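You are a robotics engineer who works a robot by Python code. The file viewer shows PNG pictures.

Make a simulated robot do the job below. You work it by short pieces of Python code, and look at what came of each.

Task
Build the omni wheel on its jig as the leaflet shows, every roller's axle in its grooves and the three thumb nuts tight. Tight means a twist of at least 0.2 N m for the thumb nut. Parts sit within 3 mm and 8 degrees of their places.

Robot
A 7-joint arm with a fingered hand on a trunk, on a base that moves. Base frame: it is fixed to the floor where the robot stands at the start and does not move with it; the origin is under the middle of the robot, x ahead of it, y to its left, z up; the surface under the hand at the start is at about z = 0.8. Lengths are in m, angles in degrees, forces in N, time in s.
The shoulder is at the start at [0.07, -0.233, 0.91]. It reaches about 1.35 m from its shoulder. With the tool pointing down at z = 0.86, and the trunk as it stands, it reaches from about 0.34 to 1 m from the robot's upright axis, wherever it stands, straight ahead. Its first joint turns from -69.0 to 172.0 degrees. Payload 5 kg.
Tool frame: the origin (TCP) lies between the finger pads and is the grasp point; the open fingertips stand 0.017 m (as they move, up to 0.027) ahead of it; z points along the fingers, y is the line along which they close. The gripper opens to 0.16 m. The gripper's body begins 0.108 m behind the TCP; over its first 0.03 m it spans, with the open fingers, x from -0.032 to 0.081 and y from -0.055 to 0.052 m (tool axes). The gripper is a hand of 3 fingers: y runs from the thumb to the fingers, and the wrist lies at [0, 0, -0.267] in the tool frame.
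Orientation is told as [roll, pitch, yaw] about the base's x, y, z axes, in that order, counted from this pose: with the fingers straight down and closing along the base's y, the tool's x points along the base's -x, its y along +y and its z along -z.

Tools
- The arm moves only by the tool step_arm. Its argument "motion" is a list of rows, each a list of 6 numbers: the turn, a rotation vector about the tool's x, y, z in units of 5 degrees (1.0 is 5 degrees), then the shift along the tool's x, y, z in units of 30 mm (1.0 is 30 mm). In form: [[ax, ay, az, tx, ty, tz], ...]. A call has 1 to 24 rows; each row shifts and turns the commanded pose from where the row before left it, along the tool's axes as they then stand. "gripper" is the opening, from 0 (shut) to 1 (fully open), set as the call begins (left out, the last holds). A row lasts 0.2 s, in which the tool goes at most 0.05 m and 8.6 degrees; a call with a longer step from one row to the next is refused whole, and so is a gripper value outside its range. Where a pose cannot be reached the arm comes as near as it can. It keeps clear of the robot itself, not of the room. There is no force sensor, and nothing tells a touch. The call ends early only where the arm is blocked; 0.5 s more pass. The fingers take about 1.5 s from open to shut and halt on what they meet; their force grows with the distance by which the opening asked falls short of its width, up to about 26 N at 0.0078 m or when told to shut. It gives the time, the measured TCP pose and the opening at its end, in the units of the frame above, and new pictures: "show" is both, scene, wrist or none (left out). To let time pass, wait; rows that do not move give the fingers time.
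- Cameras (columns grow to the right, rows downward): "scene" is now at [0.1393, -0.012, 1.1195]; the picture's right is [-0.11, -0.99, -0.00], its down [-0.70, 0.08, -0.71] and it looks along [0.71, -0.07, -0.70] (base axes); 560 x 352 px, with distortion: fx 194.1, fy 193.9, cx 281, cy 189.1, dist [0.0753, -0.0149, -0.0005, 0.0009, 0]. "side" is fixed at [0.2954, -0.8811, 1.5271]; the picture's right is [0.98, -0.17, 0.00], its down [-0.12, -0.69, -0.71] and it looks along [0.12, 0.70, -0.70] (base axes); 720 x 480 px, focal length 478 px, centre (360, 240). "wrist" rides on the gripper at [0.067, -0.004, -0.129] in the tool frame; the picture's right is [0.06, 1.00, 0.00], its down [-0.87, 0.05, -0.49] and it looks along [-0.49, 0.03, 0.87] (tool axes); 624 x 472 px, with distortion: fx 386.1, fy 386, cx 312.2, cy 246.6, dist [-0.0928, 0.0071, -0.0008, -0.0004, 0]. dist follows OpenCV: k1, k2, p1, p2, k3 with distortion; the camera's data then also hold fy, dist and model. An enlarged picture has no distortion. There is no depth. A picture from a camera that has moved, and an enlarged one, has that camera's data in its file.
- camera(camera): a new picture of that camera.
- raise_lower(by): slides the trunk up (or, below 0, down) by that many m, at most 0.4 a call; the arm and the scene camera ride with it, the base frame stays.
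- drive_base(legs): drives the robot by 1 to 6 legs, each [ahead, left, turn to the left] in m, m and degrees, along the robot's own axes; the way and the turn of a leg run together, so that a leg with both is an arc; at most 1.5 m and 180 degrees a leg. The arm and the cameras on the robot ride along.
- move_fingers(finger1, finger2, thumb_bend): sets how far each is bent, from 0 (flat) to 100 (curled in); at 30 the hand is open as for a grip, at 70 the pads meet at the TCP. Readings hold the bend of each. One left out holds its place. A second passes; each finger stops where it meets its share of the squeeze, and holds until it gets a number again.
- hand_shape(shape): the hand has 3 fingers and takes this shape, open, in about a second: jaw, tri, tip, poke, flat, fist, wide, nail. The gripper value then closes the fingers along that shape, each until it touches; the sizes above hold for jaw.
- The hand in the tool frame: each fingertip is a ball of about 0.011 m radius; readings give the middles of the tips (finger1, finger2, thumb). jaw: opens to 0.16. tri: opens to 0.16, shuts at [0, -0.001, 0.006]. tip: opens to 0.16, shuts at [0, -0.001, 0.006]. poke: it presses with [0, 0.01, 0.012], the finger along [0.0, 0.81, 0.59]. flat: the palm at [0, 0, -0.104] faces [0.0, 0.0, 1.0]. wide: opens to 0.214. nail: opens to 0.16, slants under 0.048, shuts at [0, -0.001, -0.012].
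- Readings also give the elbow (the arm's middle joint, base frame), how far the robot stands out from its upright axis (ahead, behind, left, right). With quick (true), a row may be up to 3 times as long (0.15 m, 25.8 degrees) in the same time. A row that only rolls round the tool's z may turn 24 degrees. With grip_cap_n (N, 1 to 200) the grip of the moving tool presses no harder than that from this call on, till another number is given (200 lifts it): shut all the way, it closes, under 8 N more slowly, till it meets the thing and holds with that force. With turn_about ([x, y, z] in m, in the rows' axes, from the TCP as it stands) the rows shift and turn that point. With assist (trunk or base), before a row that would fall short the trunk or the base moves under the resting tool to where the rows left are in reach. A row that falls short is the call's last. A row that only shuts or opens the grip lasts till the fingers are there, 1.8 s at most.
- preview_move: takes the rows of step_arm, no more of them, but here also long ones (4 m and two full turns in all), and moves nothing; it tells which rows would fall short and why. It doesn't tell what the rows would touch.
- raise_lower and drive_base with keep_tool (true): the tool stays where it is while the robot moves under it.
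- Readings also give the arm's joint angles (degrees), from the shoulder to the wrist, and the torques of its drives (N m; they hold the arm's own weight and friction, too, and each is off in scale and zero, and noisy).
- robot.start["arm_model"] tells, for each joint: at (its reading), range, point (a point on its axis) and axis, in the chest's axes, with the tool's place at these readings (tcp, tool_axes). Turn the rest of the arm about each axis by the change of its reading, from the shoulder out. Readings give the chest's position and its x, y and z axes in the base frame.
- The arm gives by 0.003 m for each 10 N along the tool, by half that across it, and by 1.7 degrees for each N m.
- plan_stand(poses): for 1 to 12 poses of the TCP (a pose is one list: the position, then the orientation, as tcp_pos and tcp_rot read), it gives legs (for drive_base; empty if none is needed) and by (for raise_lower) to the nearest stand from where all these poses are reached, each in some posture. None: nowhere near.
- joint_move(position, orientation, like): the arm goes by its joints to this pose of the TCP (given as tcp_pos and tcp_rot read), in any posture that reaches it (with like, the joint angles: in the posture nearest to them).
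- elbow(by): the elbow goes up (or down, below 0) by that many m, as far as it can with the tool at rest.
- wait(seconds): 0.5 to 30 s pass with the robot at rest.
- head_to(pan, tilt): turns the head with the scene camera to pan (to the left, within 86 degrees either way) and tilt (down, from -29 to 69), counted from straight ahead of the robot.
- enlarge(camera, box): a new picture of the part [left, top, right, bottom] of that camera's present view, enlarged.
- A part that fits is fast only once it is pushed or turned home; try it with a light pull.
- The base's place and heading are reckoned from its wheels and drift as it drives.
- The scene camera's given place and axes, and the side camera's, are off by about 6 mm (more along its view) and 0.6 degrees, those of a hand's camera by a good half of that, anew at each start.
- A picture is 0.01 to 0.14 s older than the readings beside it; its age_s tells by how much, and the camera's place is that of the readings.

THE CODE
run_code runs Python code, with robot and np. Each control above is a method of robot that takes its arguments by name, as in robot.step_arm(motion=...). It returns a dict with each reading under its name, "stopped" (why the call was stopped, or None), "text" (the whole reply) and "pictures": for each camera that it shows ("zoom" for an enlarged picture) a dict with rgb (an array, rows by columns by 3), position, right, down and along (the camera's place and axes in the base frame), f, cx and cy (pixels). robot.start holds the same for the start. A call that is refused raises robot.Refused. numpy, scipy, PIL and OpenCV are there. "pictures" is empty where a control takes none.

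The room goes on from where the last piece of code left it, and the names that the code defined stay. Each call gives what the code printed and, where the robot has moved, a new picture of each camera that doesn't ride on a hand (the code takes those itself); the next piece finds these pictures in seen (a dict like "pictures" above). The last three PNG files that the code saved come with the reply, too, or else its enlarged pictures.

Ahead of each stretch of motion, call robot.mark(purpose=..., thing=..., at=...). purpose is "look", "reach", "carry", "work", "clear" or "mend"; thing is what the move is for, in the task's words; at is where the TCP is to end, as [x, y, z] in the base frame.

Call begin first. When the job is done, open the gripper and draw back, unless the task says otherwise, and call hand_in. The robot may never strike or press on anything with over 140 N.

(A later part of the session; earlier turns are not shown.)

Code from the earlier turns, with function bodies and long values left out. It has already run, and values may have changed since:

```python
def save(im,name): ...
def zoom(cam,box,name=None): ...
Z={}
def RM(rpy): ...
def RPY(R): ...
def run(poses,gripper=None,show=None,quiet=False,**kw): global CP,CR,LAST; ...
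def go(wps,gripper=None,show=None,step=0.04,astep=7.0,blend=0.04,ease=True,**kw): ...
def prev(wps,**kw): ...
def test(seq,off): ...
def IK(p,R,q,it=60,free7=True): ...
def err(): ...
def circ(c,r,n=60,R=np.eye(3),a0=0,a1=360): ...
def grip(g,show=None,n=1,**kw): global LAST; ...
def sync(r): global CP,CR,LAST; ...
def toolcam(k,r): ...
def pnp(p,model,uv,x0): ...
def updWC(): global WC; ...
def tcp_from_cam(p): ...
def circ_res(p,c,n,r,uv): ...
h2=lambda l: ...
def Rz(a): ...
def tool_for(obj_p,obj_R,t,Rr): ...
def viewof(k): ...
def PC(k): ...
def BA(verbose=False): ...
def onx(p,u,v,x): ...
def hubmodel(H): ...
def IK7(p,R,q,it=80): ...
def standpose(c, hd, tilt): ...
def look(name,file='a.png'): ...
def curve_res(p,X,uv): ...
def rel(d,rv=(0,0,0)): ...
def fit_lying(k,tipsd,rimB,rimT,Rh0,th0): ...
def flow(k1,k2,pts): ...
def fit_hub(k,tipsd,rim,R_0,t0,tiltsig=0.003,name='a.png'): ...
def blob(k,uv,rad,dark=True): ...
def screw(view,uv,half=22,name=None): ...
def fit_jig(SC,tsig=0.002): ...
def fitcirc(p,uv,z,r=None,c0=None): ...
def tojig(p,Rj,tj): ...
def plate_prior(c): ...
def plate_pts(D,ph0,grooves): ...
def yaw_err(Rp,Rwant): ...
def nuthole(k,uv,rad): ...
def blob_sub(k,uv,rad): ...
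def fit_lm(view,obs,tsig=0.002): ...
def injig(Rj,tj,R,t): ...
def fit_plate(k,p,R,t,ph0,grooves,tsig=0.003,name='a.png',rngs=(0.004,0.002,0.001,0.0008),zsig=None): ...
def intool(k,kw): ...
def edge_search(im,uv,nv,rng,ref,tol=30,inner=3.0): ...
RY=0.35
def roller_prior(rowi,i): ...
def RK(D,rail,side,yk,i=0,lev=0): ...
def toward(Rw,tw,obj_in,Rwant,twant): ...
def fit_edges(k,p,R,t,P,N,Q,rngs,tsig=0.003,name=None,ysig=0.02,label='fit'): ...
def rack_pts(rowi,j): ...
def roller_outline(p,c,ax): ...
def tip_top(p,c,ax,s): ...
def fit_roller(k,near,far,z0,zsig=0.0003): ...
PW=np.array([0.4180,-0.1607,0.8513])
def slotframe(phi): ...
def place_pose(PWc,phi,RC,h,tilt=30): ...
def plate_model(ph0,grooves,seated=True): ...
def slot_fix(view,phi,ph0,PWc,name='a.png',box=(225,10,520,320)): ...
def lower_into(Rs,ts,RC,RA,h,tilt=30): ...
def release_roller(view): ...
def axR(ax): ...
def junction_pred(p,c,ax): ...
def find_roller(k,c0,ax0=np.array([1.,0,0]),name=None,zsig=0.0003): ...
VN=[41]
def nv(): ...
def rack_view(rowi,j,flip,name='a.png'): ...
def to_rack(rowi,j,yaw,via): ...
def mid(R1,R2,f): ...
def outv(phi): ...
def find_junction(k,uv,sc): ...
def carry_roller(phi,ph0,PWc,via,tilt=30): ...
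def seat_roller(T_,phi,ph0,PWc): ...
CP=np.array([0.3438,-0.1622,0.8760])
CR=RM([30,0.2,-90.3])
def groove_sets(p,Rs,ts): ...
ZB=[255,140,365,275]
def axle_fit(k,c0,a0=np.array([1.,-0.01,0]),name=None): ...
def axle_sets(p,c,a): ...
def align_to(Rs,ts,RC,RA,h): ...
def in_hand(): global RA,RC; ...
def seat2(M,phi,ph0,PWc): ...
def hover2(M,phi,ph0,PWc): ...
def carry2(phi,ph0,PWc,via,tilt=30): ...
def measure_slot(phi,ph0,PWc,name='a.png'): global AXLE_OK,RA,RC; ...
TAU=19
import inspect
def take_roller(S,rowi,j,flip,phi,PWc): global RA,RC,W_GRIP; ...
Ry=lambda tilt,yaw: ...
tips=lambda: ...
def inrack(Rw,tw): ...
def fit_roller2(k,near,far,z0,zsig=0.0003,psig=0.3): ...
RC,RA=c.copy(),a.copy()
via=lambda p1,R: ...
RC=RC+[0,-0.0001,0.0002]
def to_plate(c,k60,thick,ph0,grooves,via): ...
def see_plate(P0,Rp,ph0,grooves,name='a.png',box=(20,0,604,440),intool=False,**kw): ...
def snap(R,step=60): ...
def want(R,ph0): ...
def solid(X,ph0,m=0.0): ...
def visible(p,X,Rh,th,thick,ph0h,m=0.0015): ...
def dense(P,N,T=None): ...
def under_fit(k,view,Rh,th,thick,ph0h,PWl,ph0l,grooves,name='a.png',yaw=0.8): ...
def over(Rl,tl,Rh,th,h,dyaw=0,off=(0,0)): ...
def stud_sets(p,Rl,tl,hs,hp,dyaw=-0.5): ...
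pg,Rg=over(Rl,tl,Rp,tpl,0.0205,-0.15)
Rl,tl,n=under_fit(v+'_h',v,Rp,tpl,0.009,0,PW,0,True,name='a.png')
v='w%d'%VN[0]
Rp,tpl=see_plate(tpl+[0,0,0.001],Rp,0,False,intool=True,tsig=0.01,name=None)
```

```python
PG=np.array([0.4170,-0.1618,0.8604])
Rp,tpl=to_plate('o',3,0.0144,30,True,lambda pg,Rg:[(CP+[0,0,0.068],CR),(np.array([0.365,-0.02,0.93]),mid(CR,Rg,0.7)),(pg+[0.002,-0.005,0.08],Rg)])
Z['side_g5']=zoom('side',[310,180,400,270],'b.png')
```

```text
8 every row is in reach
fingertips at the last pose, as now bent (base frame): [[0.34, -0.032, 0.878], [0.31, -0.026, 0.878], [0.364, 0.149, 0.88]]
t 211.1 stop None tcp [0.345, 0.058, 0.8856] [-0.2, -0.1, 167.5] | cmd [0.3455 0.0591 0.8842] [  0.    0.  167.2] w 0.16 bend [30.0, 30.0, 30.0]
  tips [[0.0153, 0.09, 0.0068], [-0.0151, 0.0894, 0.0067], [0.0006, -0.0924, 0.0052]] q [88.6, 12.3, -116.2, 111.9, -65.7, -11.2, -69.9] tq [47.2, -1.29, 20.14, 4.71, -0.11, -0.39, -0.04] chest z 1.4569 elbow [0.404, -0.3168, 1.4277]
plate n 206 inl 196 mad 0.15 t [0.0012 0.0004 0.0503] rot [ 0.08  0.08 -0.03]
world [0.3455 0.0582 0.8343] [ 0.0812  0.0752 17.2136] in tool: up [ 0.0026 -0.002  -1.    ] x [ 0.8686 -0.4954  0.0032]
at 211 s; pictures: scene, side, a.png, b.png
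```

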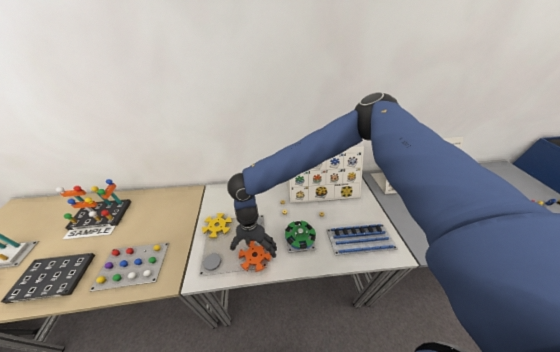

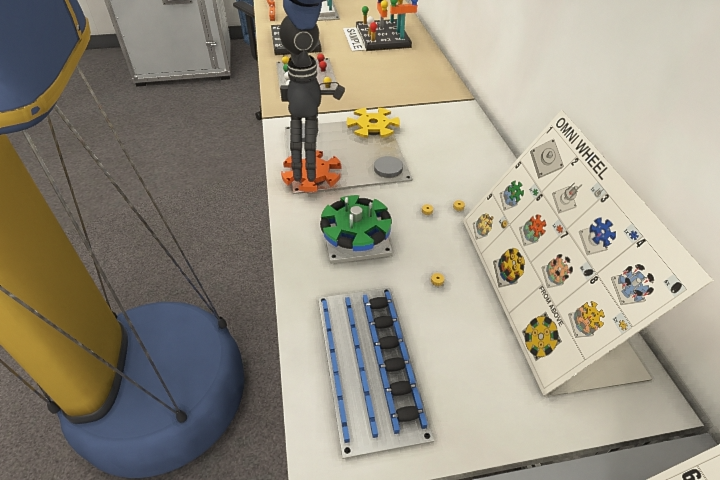

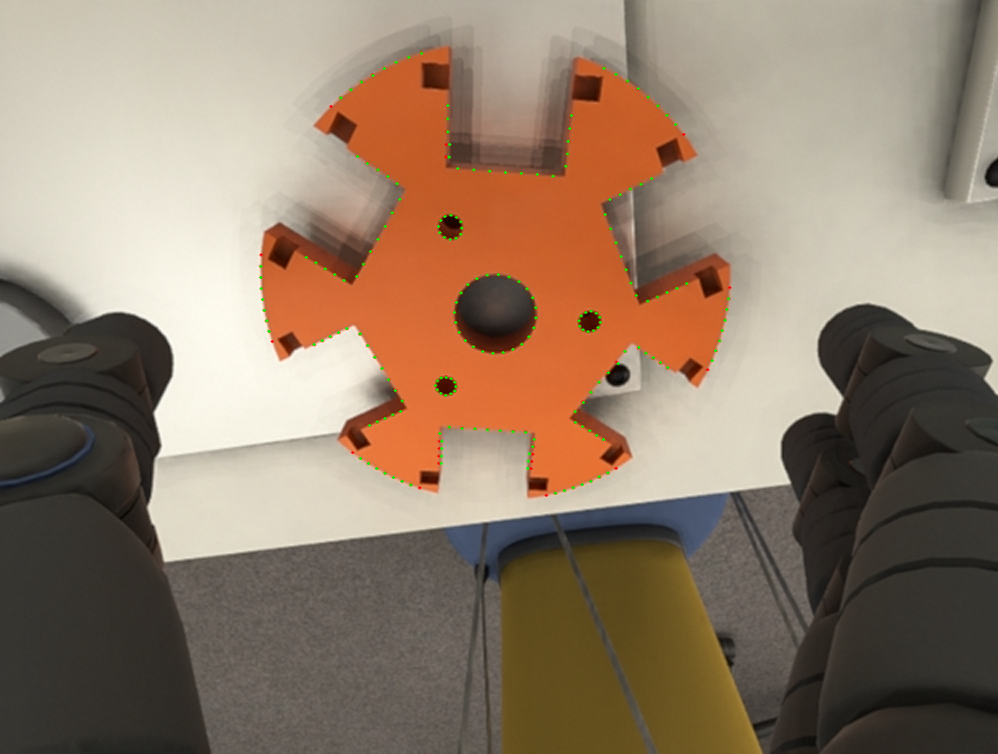

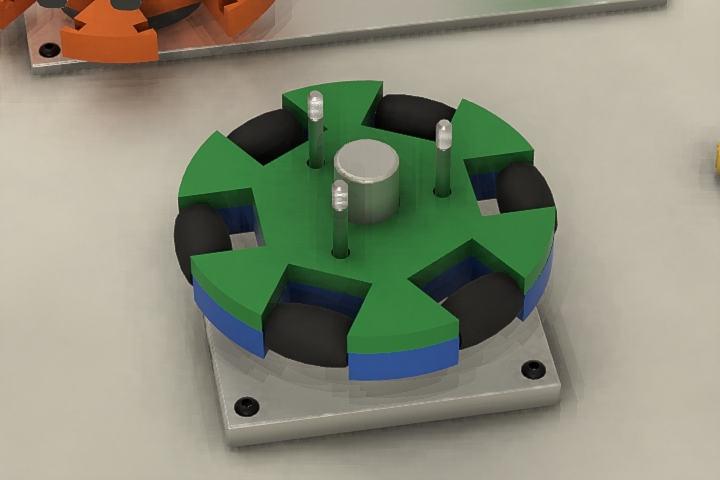

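```python
GP=np.array([0,0.0005,-0.0005]);Rw_=want(Rp,30);print(yaw_err(Rp,Rw_));assert np.abs(yaw_err(Rp,Rw_)).max()<2
pg,Rg=toward(Rp,tpl,np.zeros(3),Rw_,GP)
go([(pg+[0,0,0.02],Rg),(pg,Rg)],step=0.018,blend=0.01)
Rp,tpl=see_plate(GP,Rw_,30,True,intool=True,name=None)
assert np.abs(tpl-GP).max()<0.0022
r=grip(0,grip_cap_n=14)
robot.mark(purpose='carry',thing='orange plate',at=[float(PG[0]),float(PG[1]),float(PG[2]+0.0144)])
go([(CP+[0,0,0.022],CR)],step=0.008)
Rp,tpl=see_plate(tpl,Rp,30,True,intool=True,tsig=0.01)
```

```text
[-0.1146 -0.1462  0.3017]
t 212.1 stop None tcp [0.3454, 0.0587, 0.835] [0.0, -0.1, 167.3] | cmd [0.3466 0.0589 0.8333] [  0.1  -0.1 166.9] w 0.16 bend [30.0, 30.0, 30.0]
  tips [[0.0153, 0.09, 0.0068], [-0.0151, 0.0894, 0.0067], [0.0006, -0.0924, 0.0052]] q [85.1, 11.4, -118.8, 108.1, -62.8, -13.7, -72.6] tq [47.97, -0.43, 19.33, 3.85, -0.05, -0.36, 0.12] chest z 1.4576 elbow [0.402, -0.3137, 1.3915]
plate n 193 inl 185 mad 0.14 t [ 0.0004  0.0012 -0.0007] rot [-0.1   0.07  0.07]
world [0.3449 0.0568 0.8355] [-0.0549  0.1601 17.2959] in tool: up [ 0.0002 -0.0021 -1.    ] x [ 0.8654 -0.5011  0.0012]
t 213.6 stop None tcp [0.3455, 0.059, 0.8355] [-0.1, -0.1, 167.3] | cmd [0.3466 0.0589 0.8333] [  0.1  -0.1 166.9] w 0.1412 bend [35.0, 36.0, 35.0]
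  tips [[0.0151, 0.0795, 0.007], [-0.0154, 0.0794, 0.0073], [0.0, -0.0821, 0.006]] q [85.1, 11.5, -118.8, 108.1, -62.7, -13.8, -72.6] tq [47.32, -0.2, 18.55, 5.22, -0.35, -0.26, 0.06] chest z 1.4577 elbow [0.4016, -0.3122, 1.3937]
t 214.9 stop None tcp [0.346, 0.059, 0.8568] [-0.1, 0.0, 167.2] | cmd [0.3466 0.0589 0.8553] [  0.1  -0.1 166.9] w 0.1393 bend [36.0, 36.0, 35.0]
  tips [[0.0158, 0.0788, 0.0066], [-0.0154, 0.0794, 0.0073], [0.0, -0.0821, 0.006]] q [86.6, 11.8, -117.8, 109.8, -64.0, -12.7, -71.3] tq [49.1, -0.16, 19.59, 4.1, 0.02, -0.2, -0.16] chest z 1.4576 elbow [0.4045, -0.318, 1.4086]
plate n 193 inl 188 mad 0.13 t [ 0.0003 -0.0001  0.    ] rot [-0.36  0.23  0.08]
world [0.3459 0.0598 0.8567] [-0.322  0.158 17.303] in tool: up [ 0.0006 -0.0095 -1.    ] x [ 0.8647 -0.5023  0.0053]
at 215 s; pictures: scene, side, a.png
```

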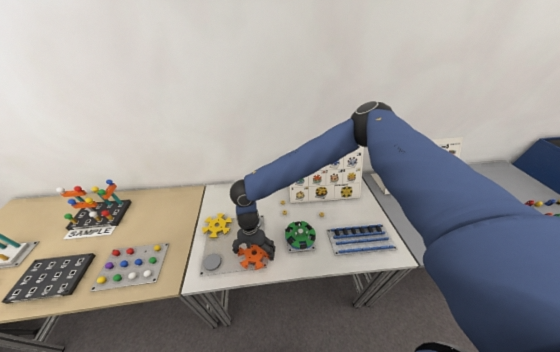

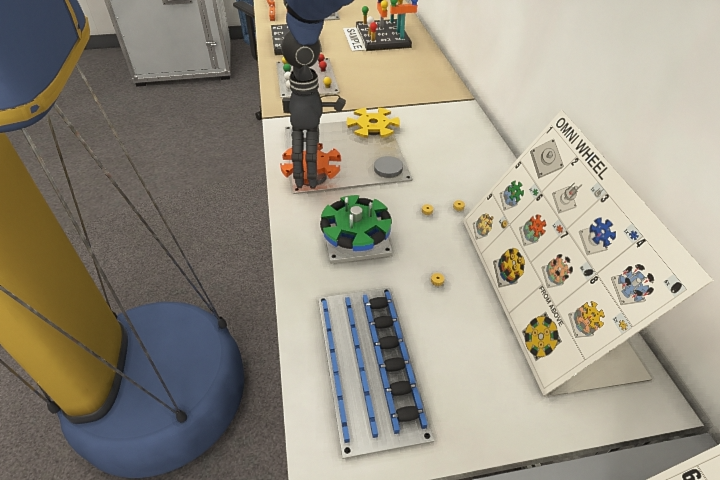

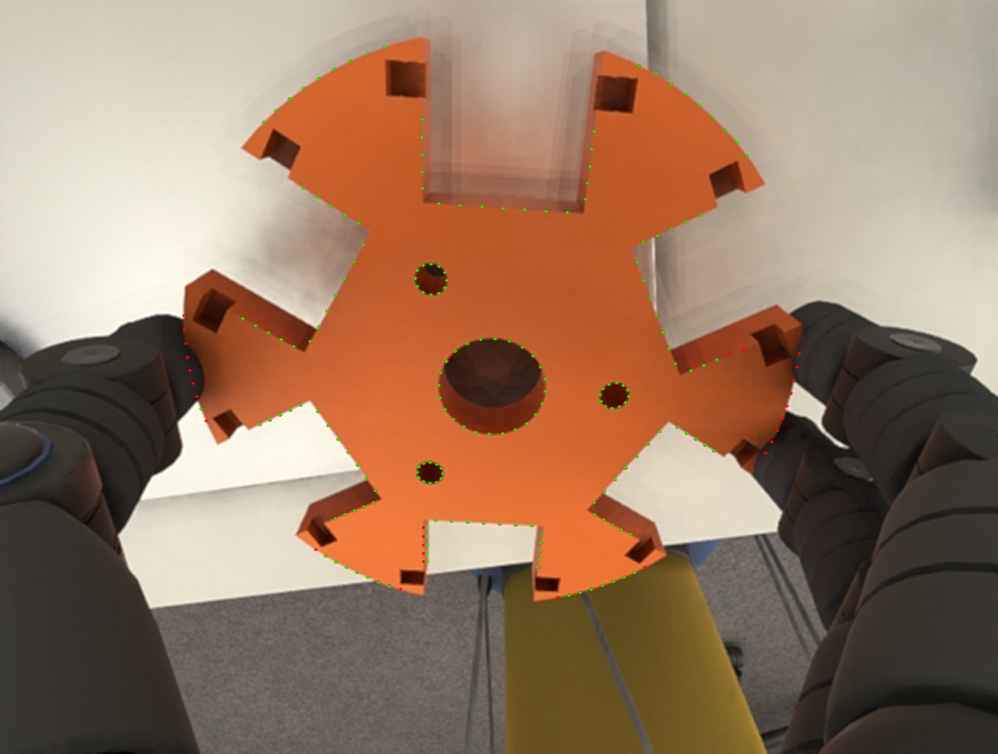

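```python
p1,R1_=tool_for([PG[0],PG[1],0.9155],Rz(0.9),tpl,Rp);print(p1,RPY(R1_))
wps=[(CP+[0.004,-0.008,0.068],mid(CR,R1_,0.1)),(p1+[-0.008,0.025,0.017],mid(CR,R1_,0.9)),(p1+[0,0,0.008],R1_),(p1,R1_)]
r=prev(wps,step=0.035,blend=0.035);assert 'every row' in r['text']
go(wps,step=0.035,blend=0.035)
Rp,tpl=see_plate(tpl,Rp,30,True,intool=True,tsig=0.01,name=None);v='w%d'%VN[0]
Z[v+'_h']=zoom('wrist',[190,0,450,320]);Rl,tl,n=under_fit(v+'_h',v,Rp,tpl,0.0144,30,PG,0,False,name='a.png',yaw=1.3)
Z['side_o1']=zoom('side',[305,160,410,265],'b.png')
```

```text
[ 0.4167 -0.1618  0.9155] [ -0.544    0.0319 150.7433]
10 every row is in reach
fingertips at the last pose, as now bent (base frame): [[0.391, -0.238, 0.908], [0.365, -0.223, 0.908], [0.456, -0.09, 0.911]]
t 217.2 stop None tcp [0.4167, -0.1624, 0.9152] [-0.5, -0.1, 151.3] | cmd [ 0.4167 -0.1618  0.9155] [ -0.5   0.  150.7] w 0.139 bend [36.0, 36.0, 35.0]
  tips [[0.0158, 0.0788, 0.0066], [-0.0154, 0.0794, 0.0073], [0.0, -0.0821, 0.006]] q [93.7, 35.4, -119.3, 114.9, -63.4, -8.7, -74.6] tq [46.91, -1.53, 19.52, 4.88, -0.18, -0.49, -0.07] chest z 1.4563 elbow [0.3232, -0.5321, 1.467]
plate n 191 inl 185 mad 0.18 t [ 0.0003 -0.0001 -0.    ] rot [-0.01 -0.09 -0.04]
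world [ 0.4167 -0.1628  0.9168] [0.2054 0.0052 1.4471] in tool: up [-0.0009 -0.0089 -1.    ] x [ 0.865  -0.5018  0.0037]
below n 79 inl 77 mad 0.14 t [0.0006 0.0003 0.0554] rot [ 0.03 -0.04  0.18]
held plate over the one below [-0.0002 -0.0001  0.0554] turn [ 0.18  0.05 -0.04] | world below [ 0.4169 -0.1627  0.8614]
at 217 s; pictures: scene, side, a.png, b.png
```

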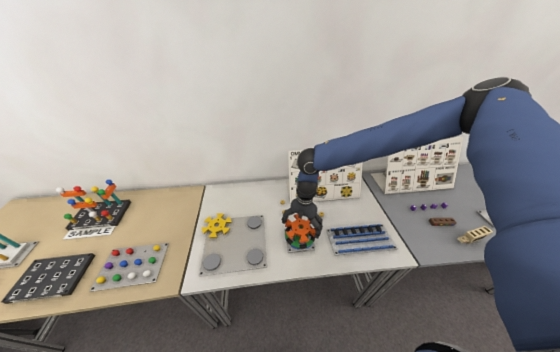

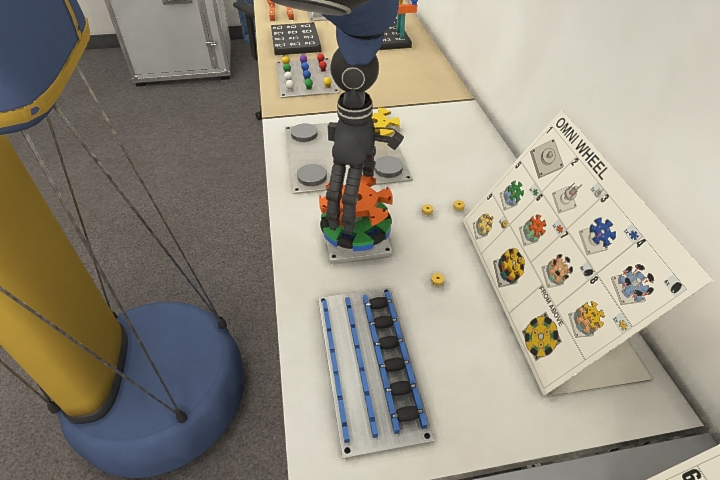

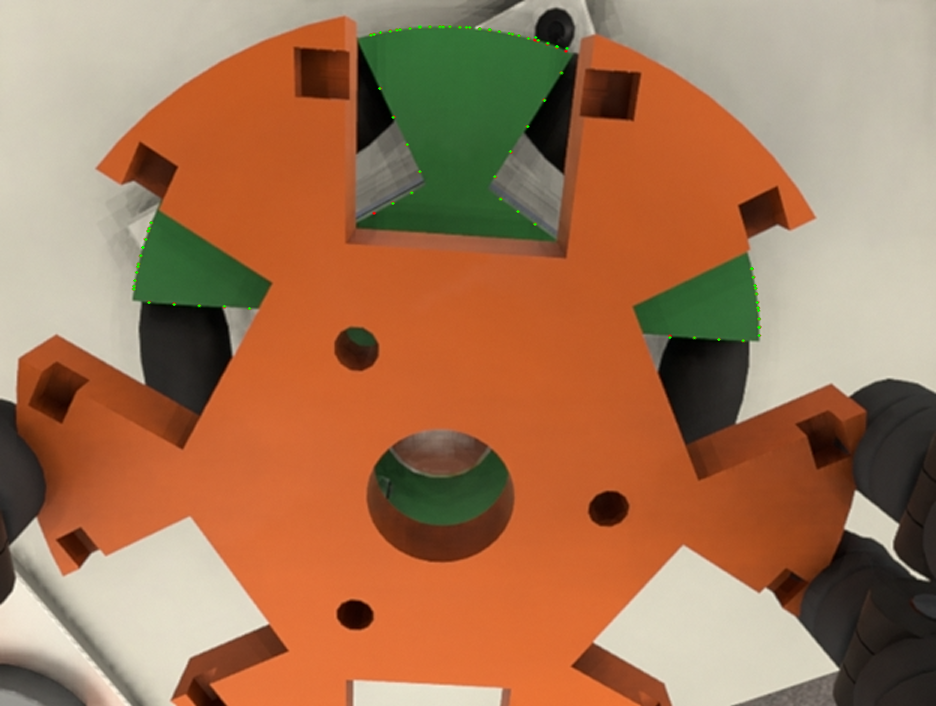

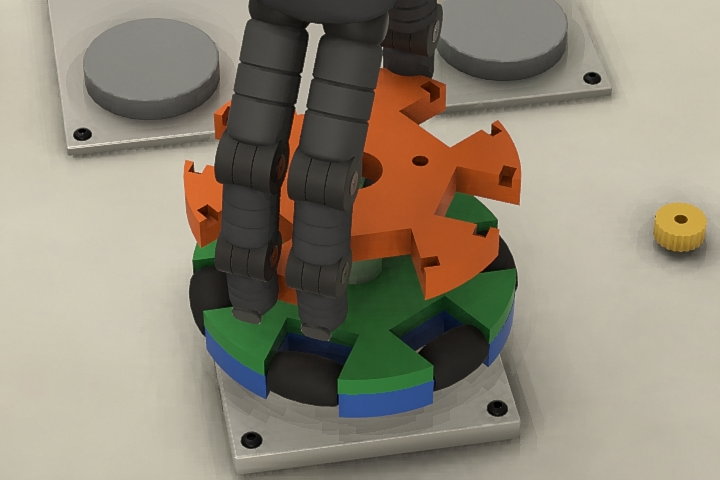

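```python
pg,Rg=over(Rl,tl,Rp,tpl,0.038,-0.5)
go([(pg+[0,0,0.014],Rg),(pg,Rg)],step=0.0035,blend=0.0005)
Rp,tpl=see_plate(tpl,Rp,30,True,intool=True,tsig=0.01,name=None);v='w%d'%VN[0]
Z[v+'_h']=zoom('wrist',[180,0,460,340]);Rl,tl,n=under_fit(v+'_h',v,Rp,tpl,0.0144,30,PG,0,False,name='a.png',yaw=1.3)
```

```text
t 218.7 stop None tcp [0.4174, -0.1619, 0.8984] [-0.8, 0.1, 150.6] | cmd [ 0.417  -0.1617  0.8981] [ -0.4   0.2 150.3] w 0.139 bend [36.0, 36.0, 35.0]
  tips [[0.0158, 0.0788, 0.0066], [-0.0154, 0.0794, 0.0073], [0.0, -0.0821, 0.006]] q [92.3, 35.2, -119.6, 113.9, -62.6, -10.0, -74.5] tq [47.45, -0.6, 20.43, 3.02, -0.15, -0.55, 0.09] chest z 1.4563 elbow [0.3265, -0.534, 1.4592]
plate n 191 inl 186 mad 0.16 t [ 0.0003 -0.0001  0.    ] rot [ 0.03 -0.03  0.  ]
world [ 0.4174 -0.1613  0.8991] [ 0.0232 -0.259   0.675 ] in tool: up [-0.0012 -0.0082 -1.    ] x [ 0.865  -0.5018  0.0031]
below n 112 inl 112 mad 0.07 t [0.0003 0.001  0.0387] rot [-0.05  0.05  0.2 ]
held plate over the one below [0.0003 0.0006 0.0387] turn [ 0.08 -0.31 -0.82] | world below [ 0.4171 -0.162   0.8603]
at 219 s; pictures: scene, side, a.png
```

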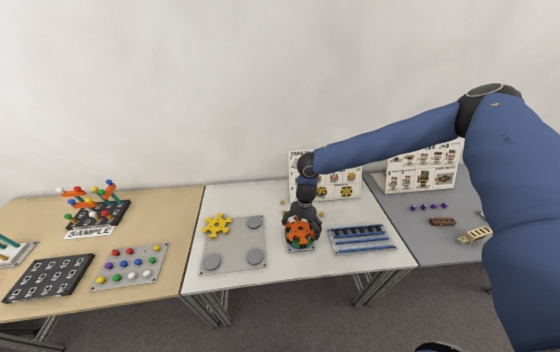

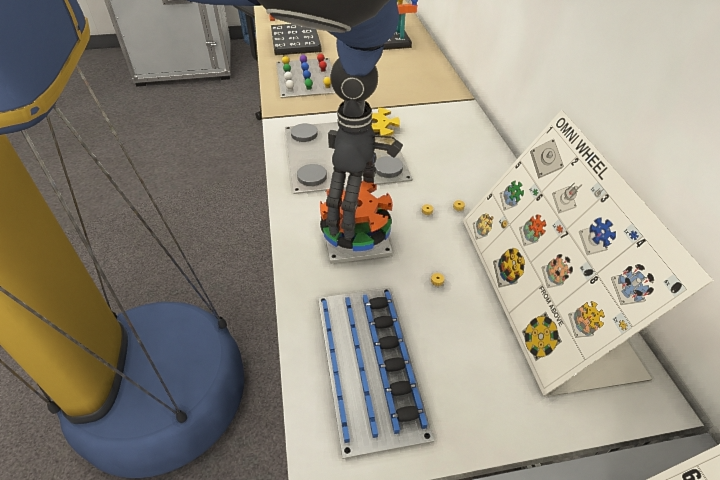

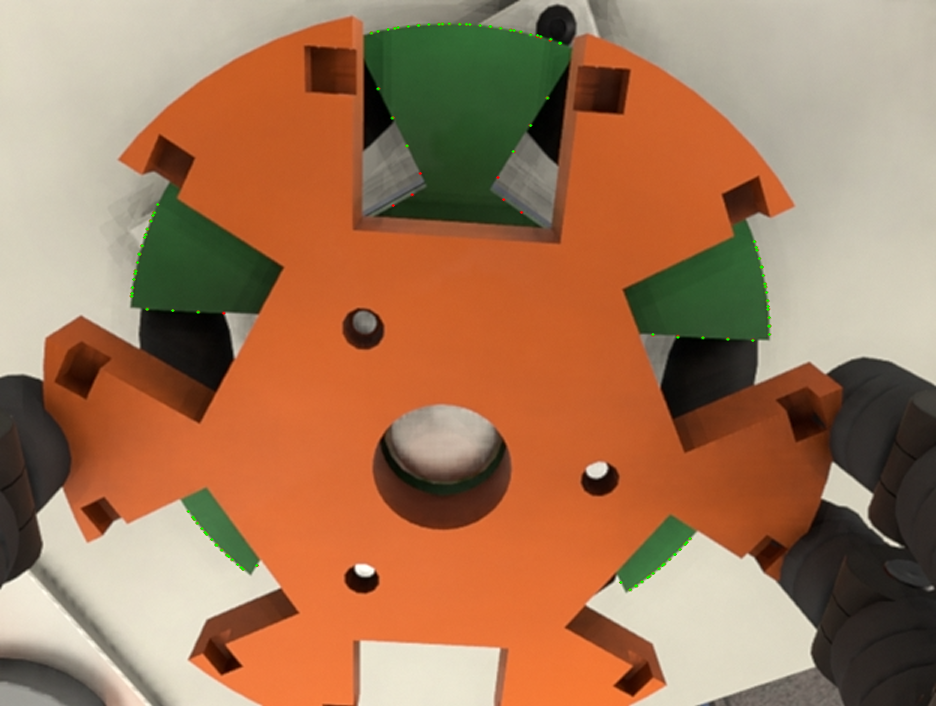

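```python
pg,Rg=over(Rl,tl,Rp,tpl,0.0152,-0.6,(0,0.0002))
go([(pg+[0,0,0.02],Rg),(pg,Rg)],step=0.0045,blend=0.001)
R0_=Rp.copy();Rp,tpl=see_plate(tpl,Rp,30,True,intool=True,tsig=0.01,name=None)
Z['side_o2']=zoom('side',[310,175,400,265],'a.png')
assert np.abs(yaw_err(Rp,R0_)).max()<1
robot.mark(purpose='clear',thing='orange plate',at=[float(x) for x in CP+[0,0,0.055]])
r=grip(1.0,n=2)
Rp,tpl=see_plate(tpl+[0,0,0.0005],Rp,30,True,intool=True,tsig=0.01,name='c.png')
Z['side_o3']=zoom('side',[310,175,400,265],'b.png')
```

```text
t 220.4 stop None tcp [0.416, -0.1619, 0.8754] [-0.8, 0.1, 150.6] | cmd [ 0.4166 -0.1622  0.8746] [ -0.2  -0.1 150.5] w 0.1377 bend [36.0, 36.0, 36.0]
  tips [[0.0151, 0.0782, 0.006], [-0.0143, 0.0779, 0.007], [-0.0004, -0.0832, 0.0048]] q [90.3, 34.7, -120.0, 112.4, -61.5, -11.3, -75.7] tq [47.8, -0.74, 20.01, 4.21, 0.13, -0.45, 0.22] chest z 1.4563 elbow [0.3291, -0.5277, 1.4426]
plate n 165 inl 157 mad 0.23 t [ 0.0003 -0.0009 -0.0006] rot [ 0.28 -0.14 -0.02]
world [ 0.4174 -0.1601  0.8764] [ 0.3462 -0.5229  0.6171] in tool: up [-0.0008 -0.0029 -1.    ] x [ 0.8651 -0.5016  0.0007]
t 221.8 stop None tcp [0.416, -0.1618, 0.8759] [-0.8, 0.1, 150.6] | cmd [ 0.4166 -0.1622  0.8746] [ -0.2  -0.1 150.5] w 0.1589 bend [30.0, 30.0, 31.0]
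  tips [[0.0146, 0.0903, 0.0058], [-0.0147, 0.091, 0.0076], [-0.0006, -0.0918, 0.0041]] q [90.3, 34.8, -120.0, 112.5, -61.4, -11.4, -75.7] tq [46.89, 0.18, 19.94, 3.16, 0.01, -0.33, -0.04] chest z 1.4563 elbow [0.3276, -0.5293, 1.4412]
plate n 165 inl 162 mad 0.22 t [ 0.0005 -0.0009  0.0007] rot [-0.39  0.58  0.07]
world [ 0.4175 -0.16    0.8756] [-0.007   0.0292  0.6653] in tool: up [ 0.0046 -0.0138 -0.9999] x [ 0.8645 -0.5025  0.0109]
at 222 s; pictures: scene, side, a.png, c.png, b.png
```

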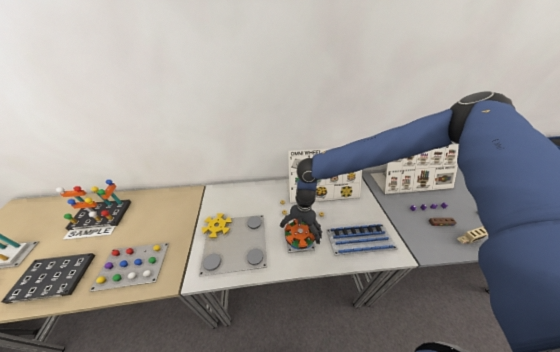

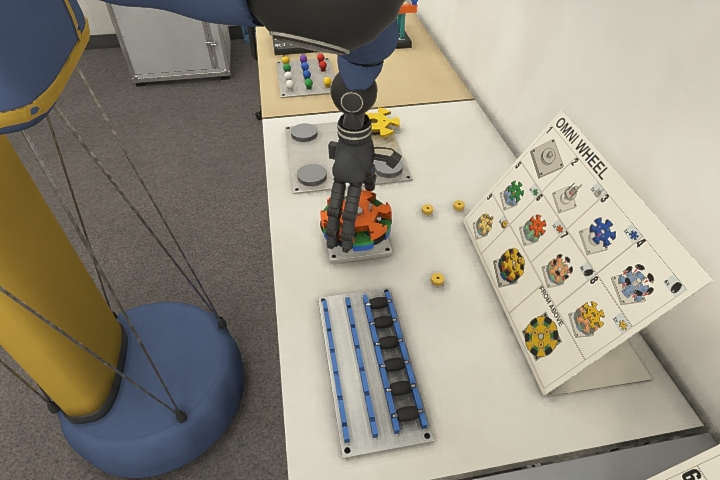

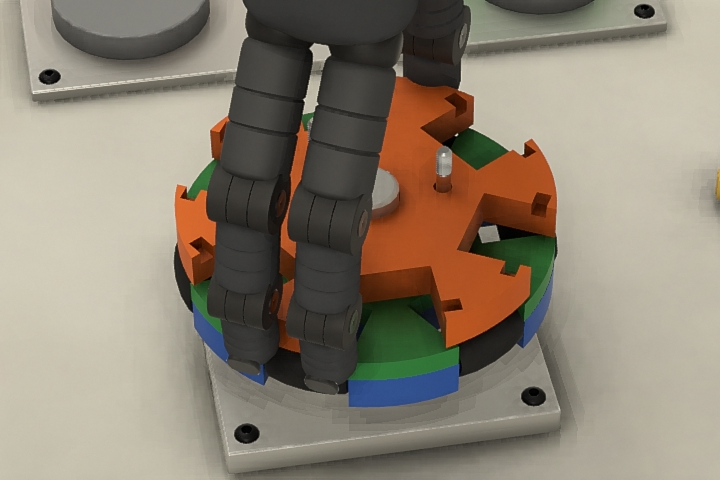

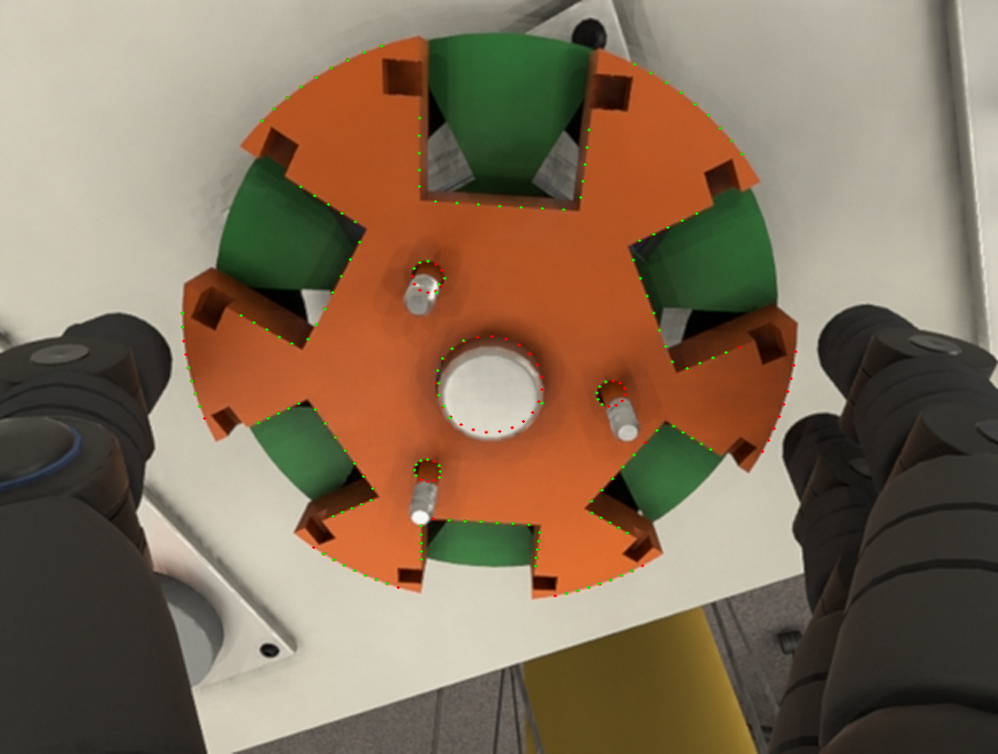

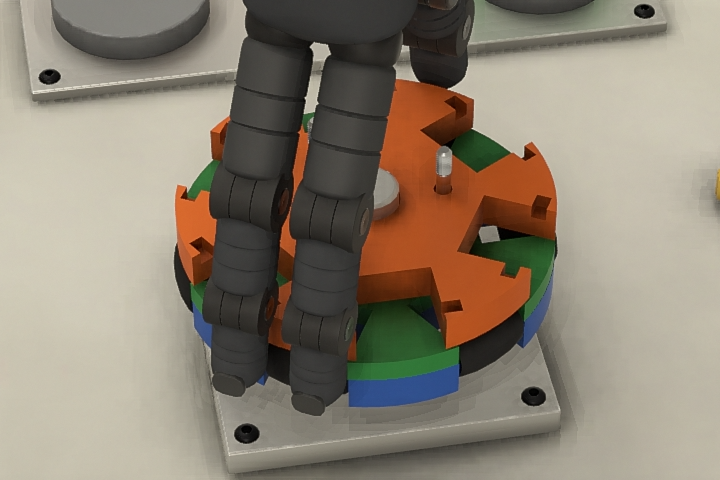

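```python
PO=np.array([0.4174,-0.1610,0.8750]);GR_t=np.array([0.0002,0.0008,0.0131]);TILT=32
c=roller_prior(1,0);Rg=RM([TAU,0,180+RY]);pg=c-Rg@GR_t
for phi in (150,90,30):
    p1,R1_=place_pose(PO,phi,GR_t,-0.002,TILT)
    print(phi,test([(CP+[0,0,0.055],CR),(pg+[0,0,0.03],Rg),(pg,Rg),(pg+[0,0.05,0.1],mid(Rg,R1_,0.3)),(p1+[0,0,0.04],R1_),(p1,R1_),(p1+[0,0,0.045],R1_)],np.zeros(3)))
src=inspect.getsource(take_roller).replace('grip_cap_n=8','grip_cap_n=5').replace('c,-0.0015)[0]','c,-0.0015,TILT)[0]');exec(src)
go([(CP+[0,-0.002,0.052],CR)],step=0.025,ease=False,quiet=True)
S=to_rack(1,5,180,lambda pg,Rg:[(CP+[0.002,-0.07,0.006],mid(CR,Rg,0.35)),(pg+[0,0.012,0.07],mid(CR,Rg,0.92))])
```

```text
150 every row is in reach
90 every row is in reach
30 every row is in reach
t 224.8 stop None tcp [0.4272, -0.3479, 0.8583] [18.9, -0.1, -179.5] | cmd [ 0.4261 -0.3488  0.8578] [  19.     0.  -179.6] w 0.05 bend [60.0, 61.0, 54.0]
  tips [[0.0145, 0.03, 0.0072], [-0.0155, 0.0288, 0.0063], [0.0, -0.0436, 0.0046]] q [94.3, 36.1, -131.6, 108.2, -69.6, -14.9, -108.9] tq [45.46, -2.42, 15.93, 2.64, -0.93, -0.6, -0.1] chest z 1.4587 elbow [0.3199, -0.5409, 1.4694]
rack n 257 inl 245 mad 0.36 t [-0.0012 -0.0058  0.0371] rot [-0.25 -0.06 -0.18]
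rack world off [-0.0004 -0.001   0.0011]
roller [-0.0007 -0.0064  0.038 ] yaw 0.21 pitch 3.24 q 38 J [292.4 152.5] n 12 res 9.2
roller in rack [-0.0005 -0.0002 -0.0011]
at 225 s; pictures: scene, side, a.png, b.png
```

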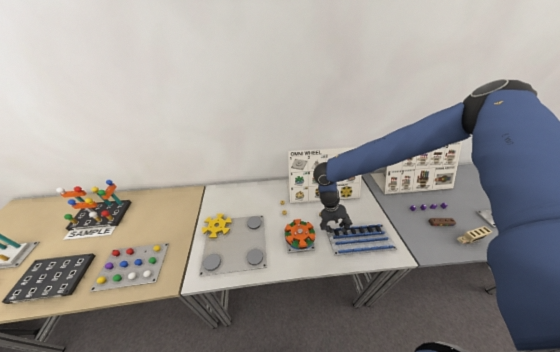

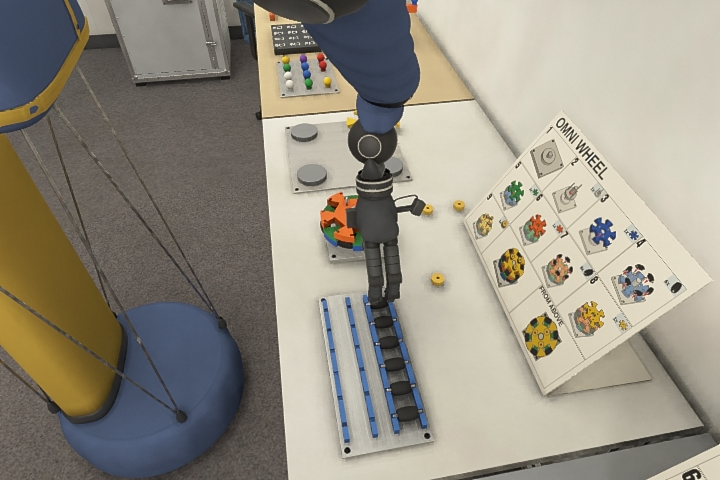

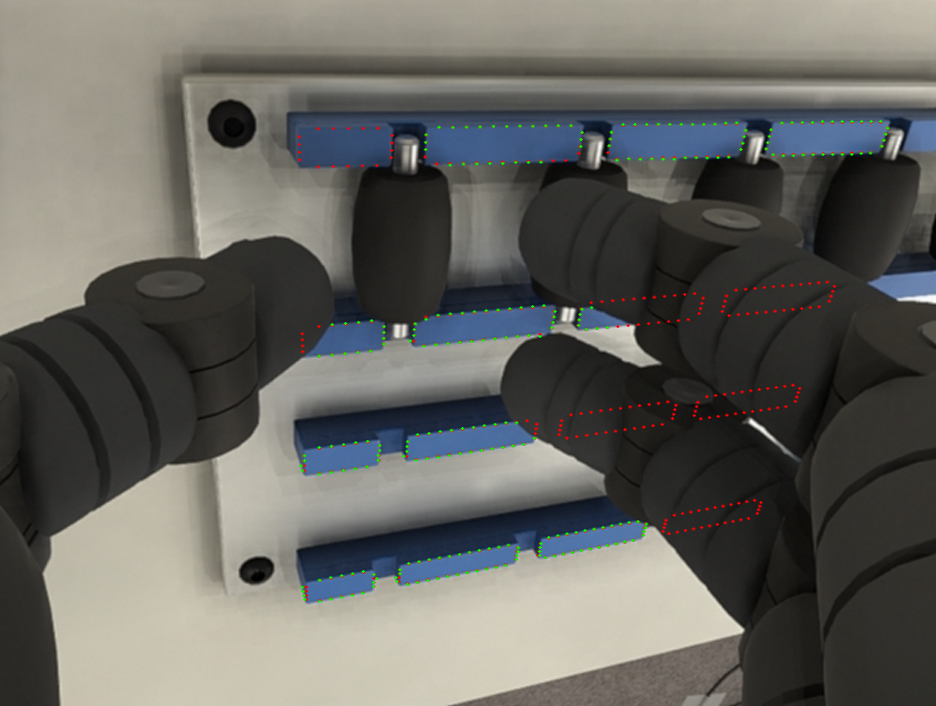

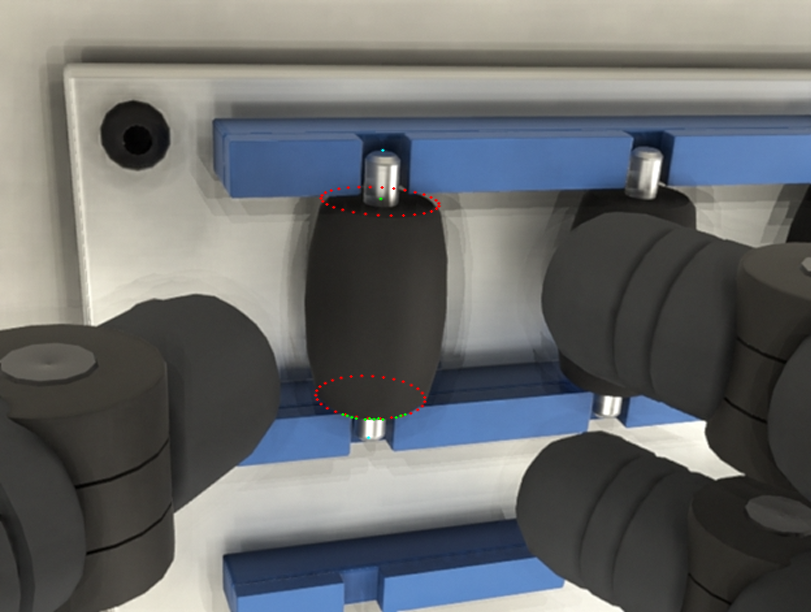

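```python
take_roller(S,1,5,True,150,PO)
print(RC,RA)
Z['side_r7']=zoom('side',[345,270,415,330],'b.png')
```

```text
rack n 194 inl 182 mad 0.37 t [-0.0002  0.0008  0.0131] rot [-0.07 -0.07 -0.13]
rack world off [0.     0.0005 0.    ]
left to go [-0.0001 -0.0002 -0.001 ]
rack n 190 inl 179 mad 0.36 t [0.     0.0016 0.0127] rot [-0.23 -0.04 -0.16]
rack world off [ 0.     -0.001   0.0005]
left to go [-0.0003  0.0004 -0.0004]
t 227.9 stop None tcp [0.426, -0.3496, 0.8338] [19.5, 0.3, -179.4] | cmd [ 0.4253 -0.3498  0.8309] [  19.4    0.1 -179.9] w 0.008 bend [67.0, 66.0, 68.0]
  tips [[0.0156, 0.0177, 0.0067], [-0.0147, 0.0181, 0.0078], [0.0001, -0.0182, 0.0055]] q [92.1, 35.3, -132.0, 106.4, -68.7, -16.6, -109.0] tq [42.06, -1.69, 15.13, 3.32, 0.36, -0.34, -0.04] chest z 1.4587 elbow [0.3229, -0.5373, 1.4475]
axle [0.0011 0.0008 0.0136] yaw 0.13 q 8.0 4.9
t 228.9 stop None tcp [0.4254, -0.3487, 0.8428] [19.3, 0.3, -179.5] | cmd [ 0.4253 -0.3498  0.8429] [  19.4    0.1 -179.9] w 0.0095 bend [68.0, 69.0, 67.0]
  tips [[0.0159, 0.0153, 0.0062], [-0.0149, 0.0121, 0.0068], [-0.0005, -0.0188, 0.0056]] q [93.3, 35.5, -132.3, 107.6, -68.8, -16.1, -108.5] tq [46.65, 0.15, 16.99, 1.52, -1.09, -0.42, 0.01] chest z 1.4576 elbow [0.3221, -0.5412, 1.4608]
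axle [0.0028 0.0003 0.0136] yaw 0.19 q 4.6 4.1
settled by 0.002
axle [0.002  0.0004 0.015 ] yaw 0.18 q 4.6 4.2
[0.0016 0.0004 0.015 ] [1.     0.0031 0.    ]
at 229 s; pictures: scene, side, a.png, b.png
```

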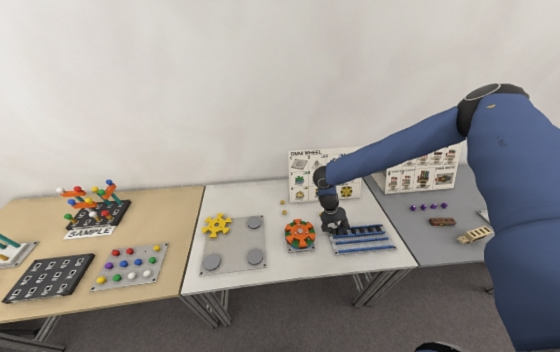

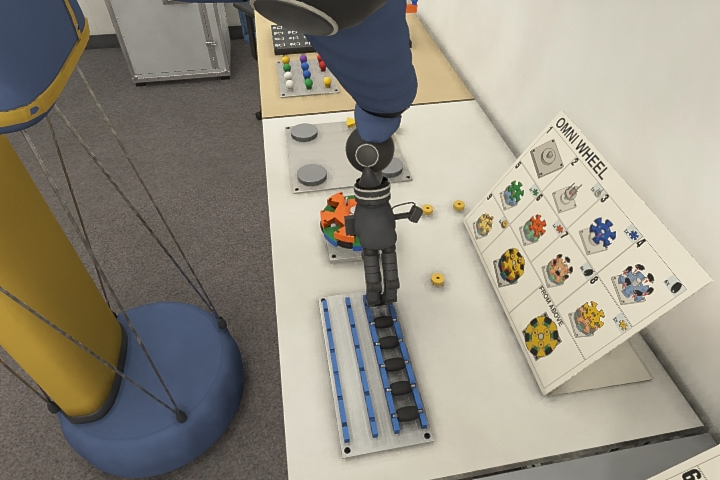

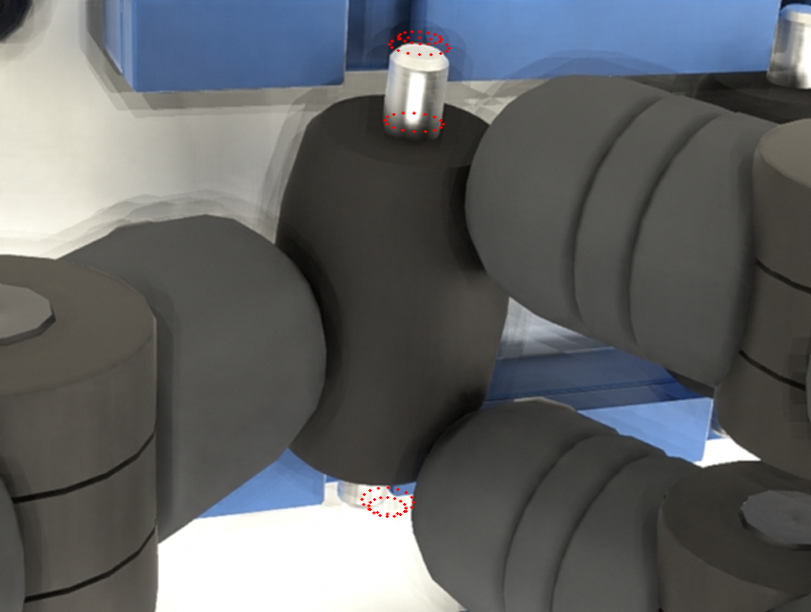

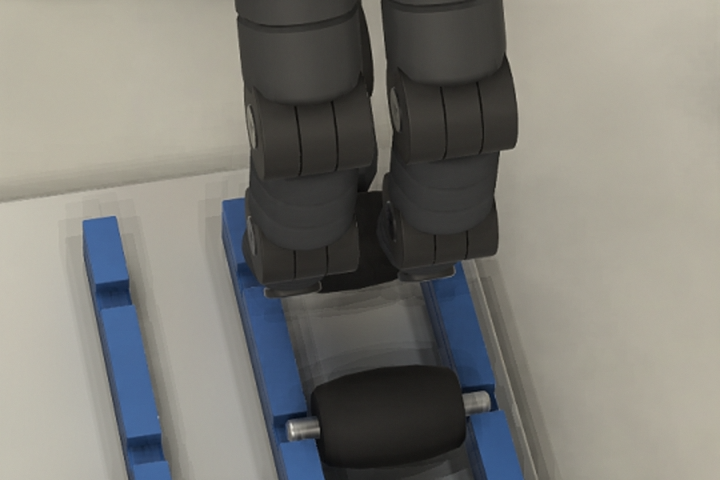

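```python
v='w%d'%VN[0]
Z[v+'_far']=zoom('wrist',[270,230,330,290],'c.png')
for z0 in (0.0145,0.0155,0.0165): fit_roller2(v+'_l',(321.5,33),(281.5,391),z0)
fit_roller2(v+'_g',(324,41),(303,411),0.0135)
save(Z[v+'_g']['rgb'],'a.png')
v2,Rw,tw,n=rack_view(1,5,True,name=None);inrack(Rw,tw)
```

```text
roller [ 0.0014 -0.0007  0.0145] yaw 3.18 pitch -5.56 res [ 0.  -0.  -0.   0.   0.  -0.3]
roller [ 0.001  -0.0007  0.0155] yaw 3.2 pitch -4.69 res [ 0.  -0.  -0.   0.   0.  -0.3]
roller [ 0.0006 -0.0007  0.0165] yaw 3.23 pitch -3.78 res [ 0.  -0.  -0.   0.   0.  -0.2]
roller [0.0003 0.0009 0.0135] yaw -0.22 pitch -1.06 res [ 0.  -0.  -0.   0.   0.  -0.1]
rack n 170 inl 159 mad 0.37 t [ 0.0007 -0.0025  0.0222] rot [-0.08  0.07 -0.3 ]
rack world off [-0.001   0.0004  0.0008]
tcp in rack [ 0.0008 -0.0049  0.0218] tips [[-0.0152  0.0114  0.0211]
 [ 0.0156  0.0088  0.0193]
 [ 0.0014 -0.0209  0.0104]]
at 229 s; pictures: c.png, a.png
```

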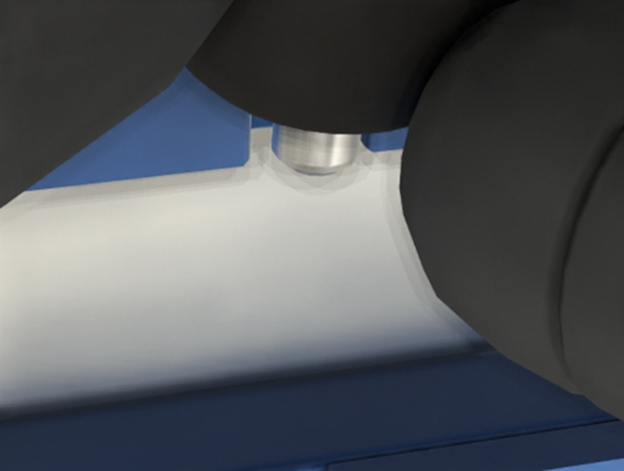

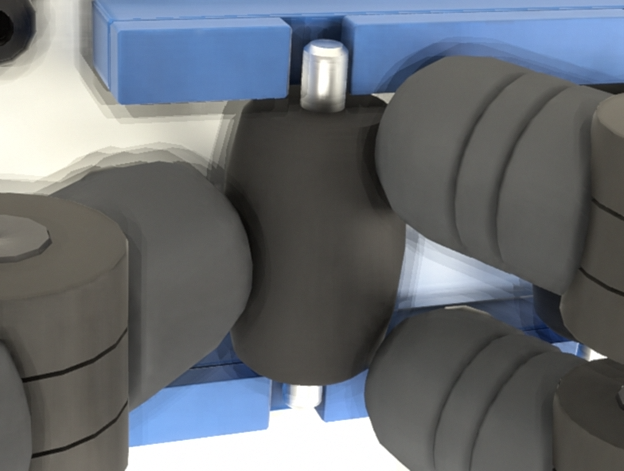

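```python
RC,RA=np.array([0.0008,-0.0007,0.016]),np.array([1,0.056,-0.075])
robot.mark(purpose='mend',thing='roller',at=[float(x) for x in CP+[0,0.011,-0.005]])
pf,Rf=align_to(Rw,tw+Rw@[0,-0.011,0],RC,RA,0.0026);print(pf-CP,RPY(Rf))
go([(pf+[0,0,0.004],Rf),(pf,Rf)],step=0.004,astep=2,blend=0.001)
v,Rw,tw,n=rack_view(1,5,True,name=None);inrack(Rw,tw);print('roller in rack',Rw.T@(RC-tw),Rw.T@RA)
Z[v+'_f']=zoom('wrist',ZB,'a.png')
```

```text
[ 0.0013  0.0106 -0.0039] [  19.3419   -5.3761 -178.707 ]
t 230.2 stop None tcp [0.4275, -0.3385, 0.8398] [19.1, -5.3, -178.6] | cmd [ 0.4266 -0.3392  0.839 ] [  19.3   -5.4 -178.7] w 0.0094 bend [68.0, 69.0, 67.0]
  tips [[0.0159, 0.0153, 0.0062], [-0.0149, 0.0121, 0.0068], [-0.0005, -0.0188, 0.0056]] q [92.6, 33.5, -131.4, 103.9, -70.3, -9.7, -112.2] tq [47.98, -1.49, 16.28, 2.12, -1.5, -0.54, 0.0] chest z 1.4577 elbow [0.3352, -0.5206, 1.4557]
rack n 156 inl 147 mad 0.31 t [0.0005 0.0087 0.0228] rot [-0.17 -0.01 -0.23]
rack world off [-0.0001 -0.0004 -0.0001]
tcp in rack [-0.0009 -0.0156  0.0188] tips [[-0.017   0.0005  0.0164]
 [ 0.0139 -0.0017  0.0176]
 [ 0.0011 -0.0316  0.0075]]
roller in rack [-0.0003 -0.0111  0.0034] [-1.0043  0.0057 -0.0033]
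at 230 s; pictures: scene, side, a.png
```

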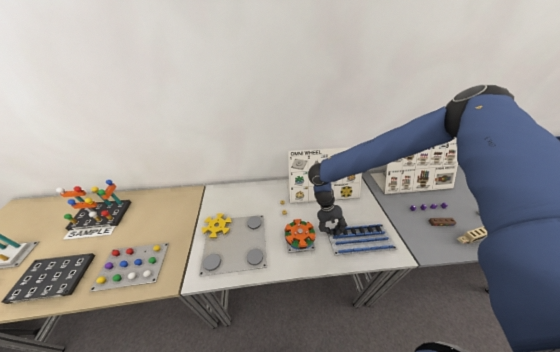

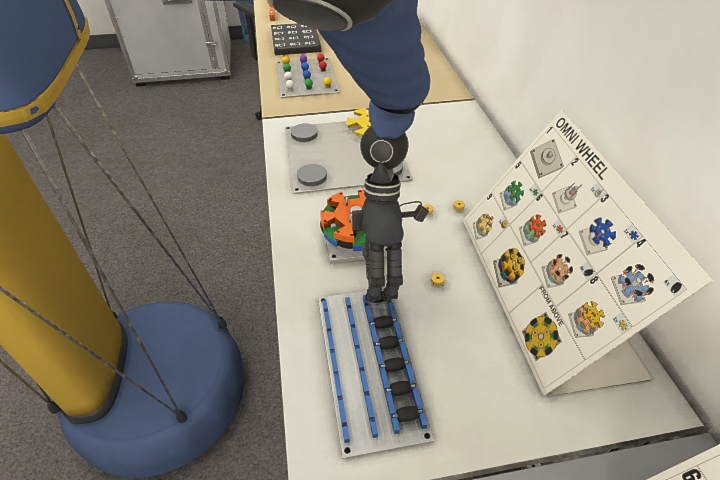

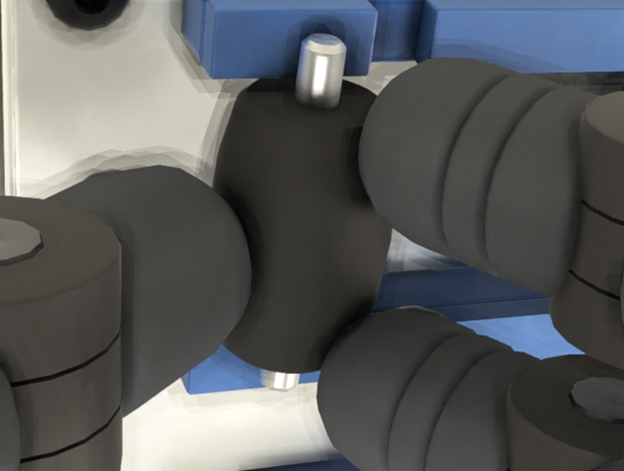

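```python
run([(CP-[0,0,0.0013],CR)],quiet=True)
r=grip(0.023/0.16,n=2)
v,Rw,tw,n=rack_view(1,5,True,name=None);inrack(Rw,tw)
Z[v+'_f']=zoom('wrist',ZB,'a.png')
```

```text
t 232.0 stop None tcp [0.4278, -0.3381, 0.8373] [19.1, -5.3, -178.6] | cmd [ 0.4266 -0.3392  0.8377] [  19.3   -5.4 -178.7] w 0.0238 bend [64.0, 64.0, 64.0]
  tips [[0.0149, 0.0212, 0.0059], [-0.0143, 0.0223, 0.0052], [-0.0005, -0.0244, 0.0051]] q [92.5, 33.4, -131.5, 103.8, -70.2, -9.8, -112.3] tq [47.9, -1.9, 16.17, 1.28, -1.27, -0.44, 0.03] chest z 1.4577 elbow [0.3335, -0.5198, 1.4552]
rack n 172 inl 161 mad 0.31 t [0.0001 0.0095 0.0215] rot [-0.2   0.02 -0.13]
rack world off [ 0.0003 -0.0005  0.0012]
tcp in rack [-0.0012 -0.016   0.0173] tips [[-0.0166  0.0057  0.0171]
 [ 0.0124  0.0071  0.0208]
 [ 0.001  -0.0374  0.0047]]
at 232 s; pictures: scene, side, a.png
```

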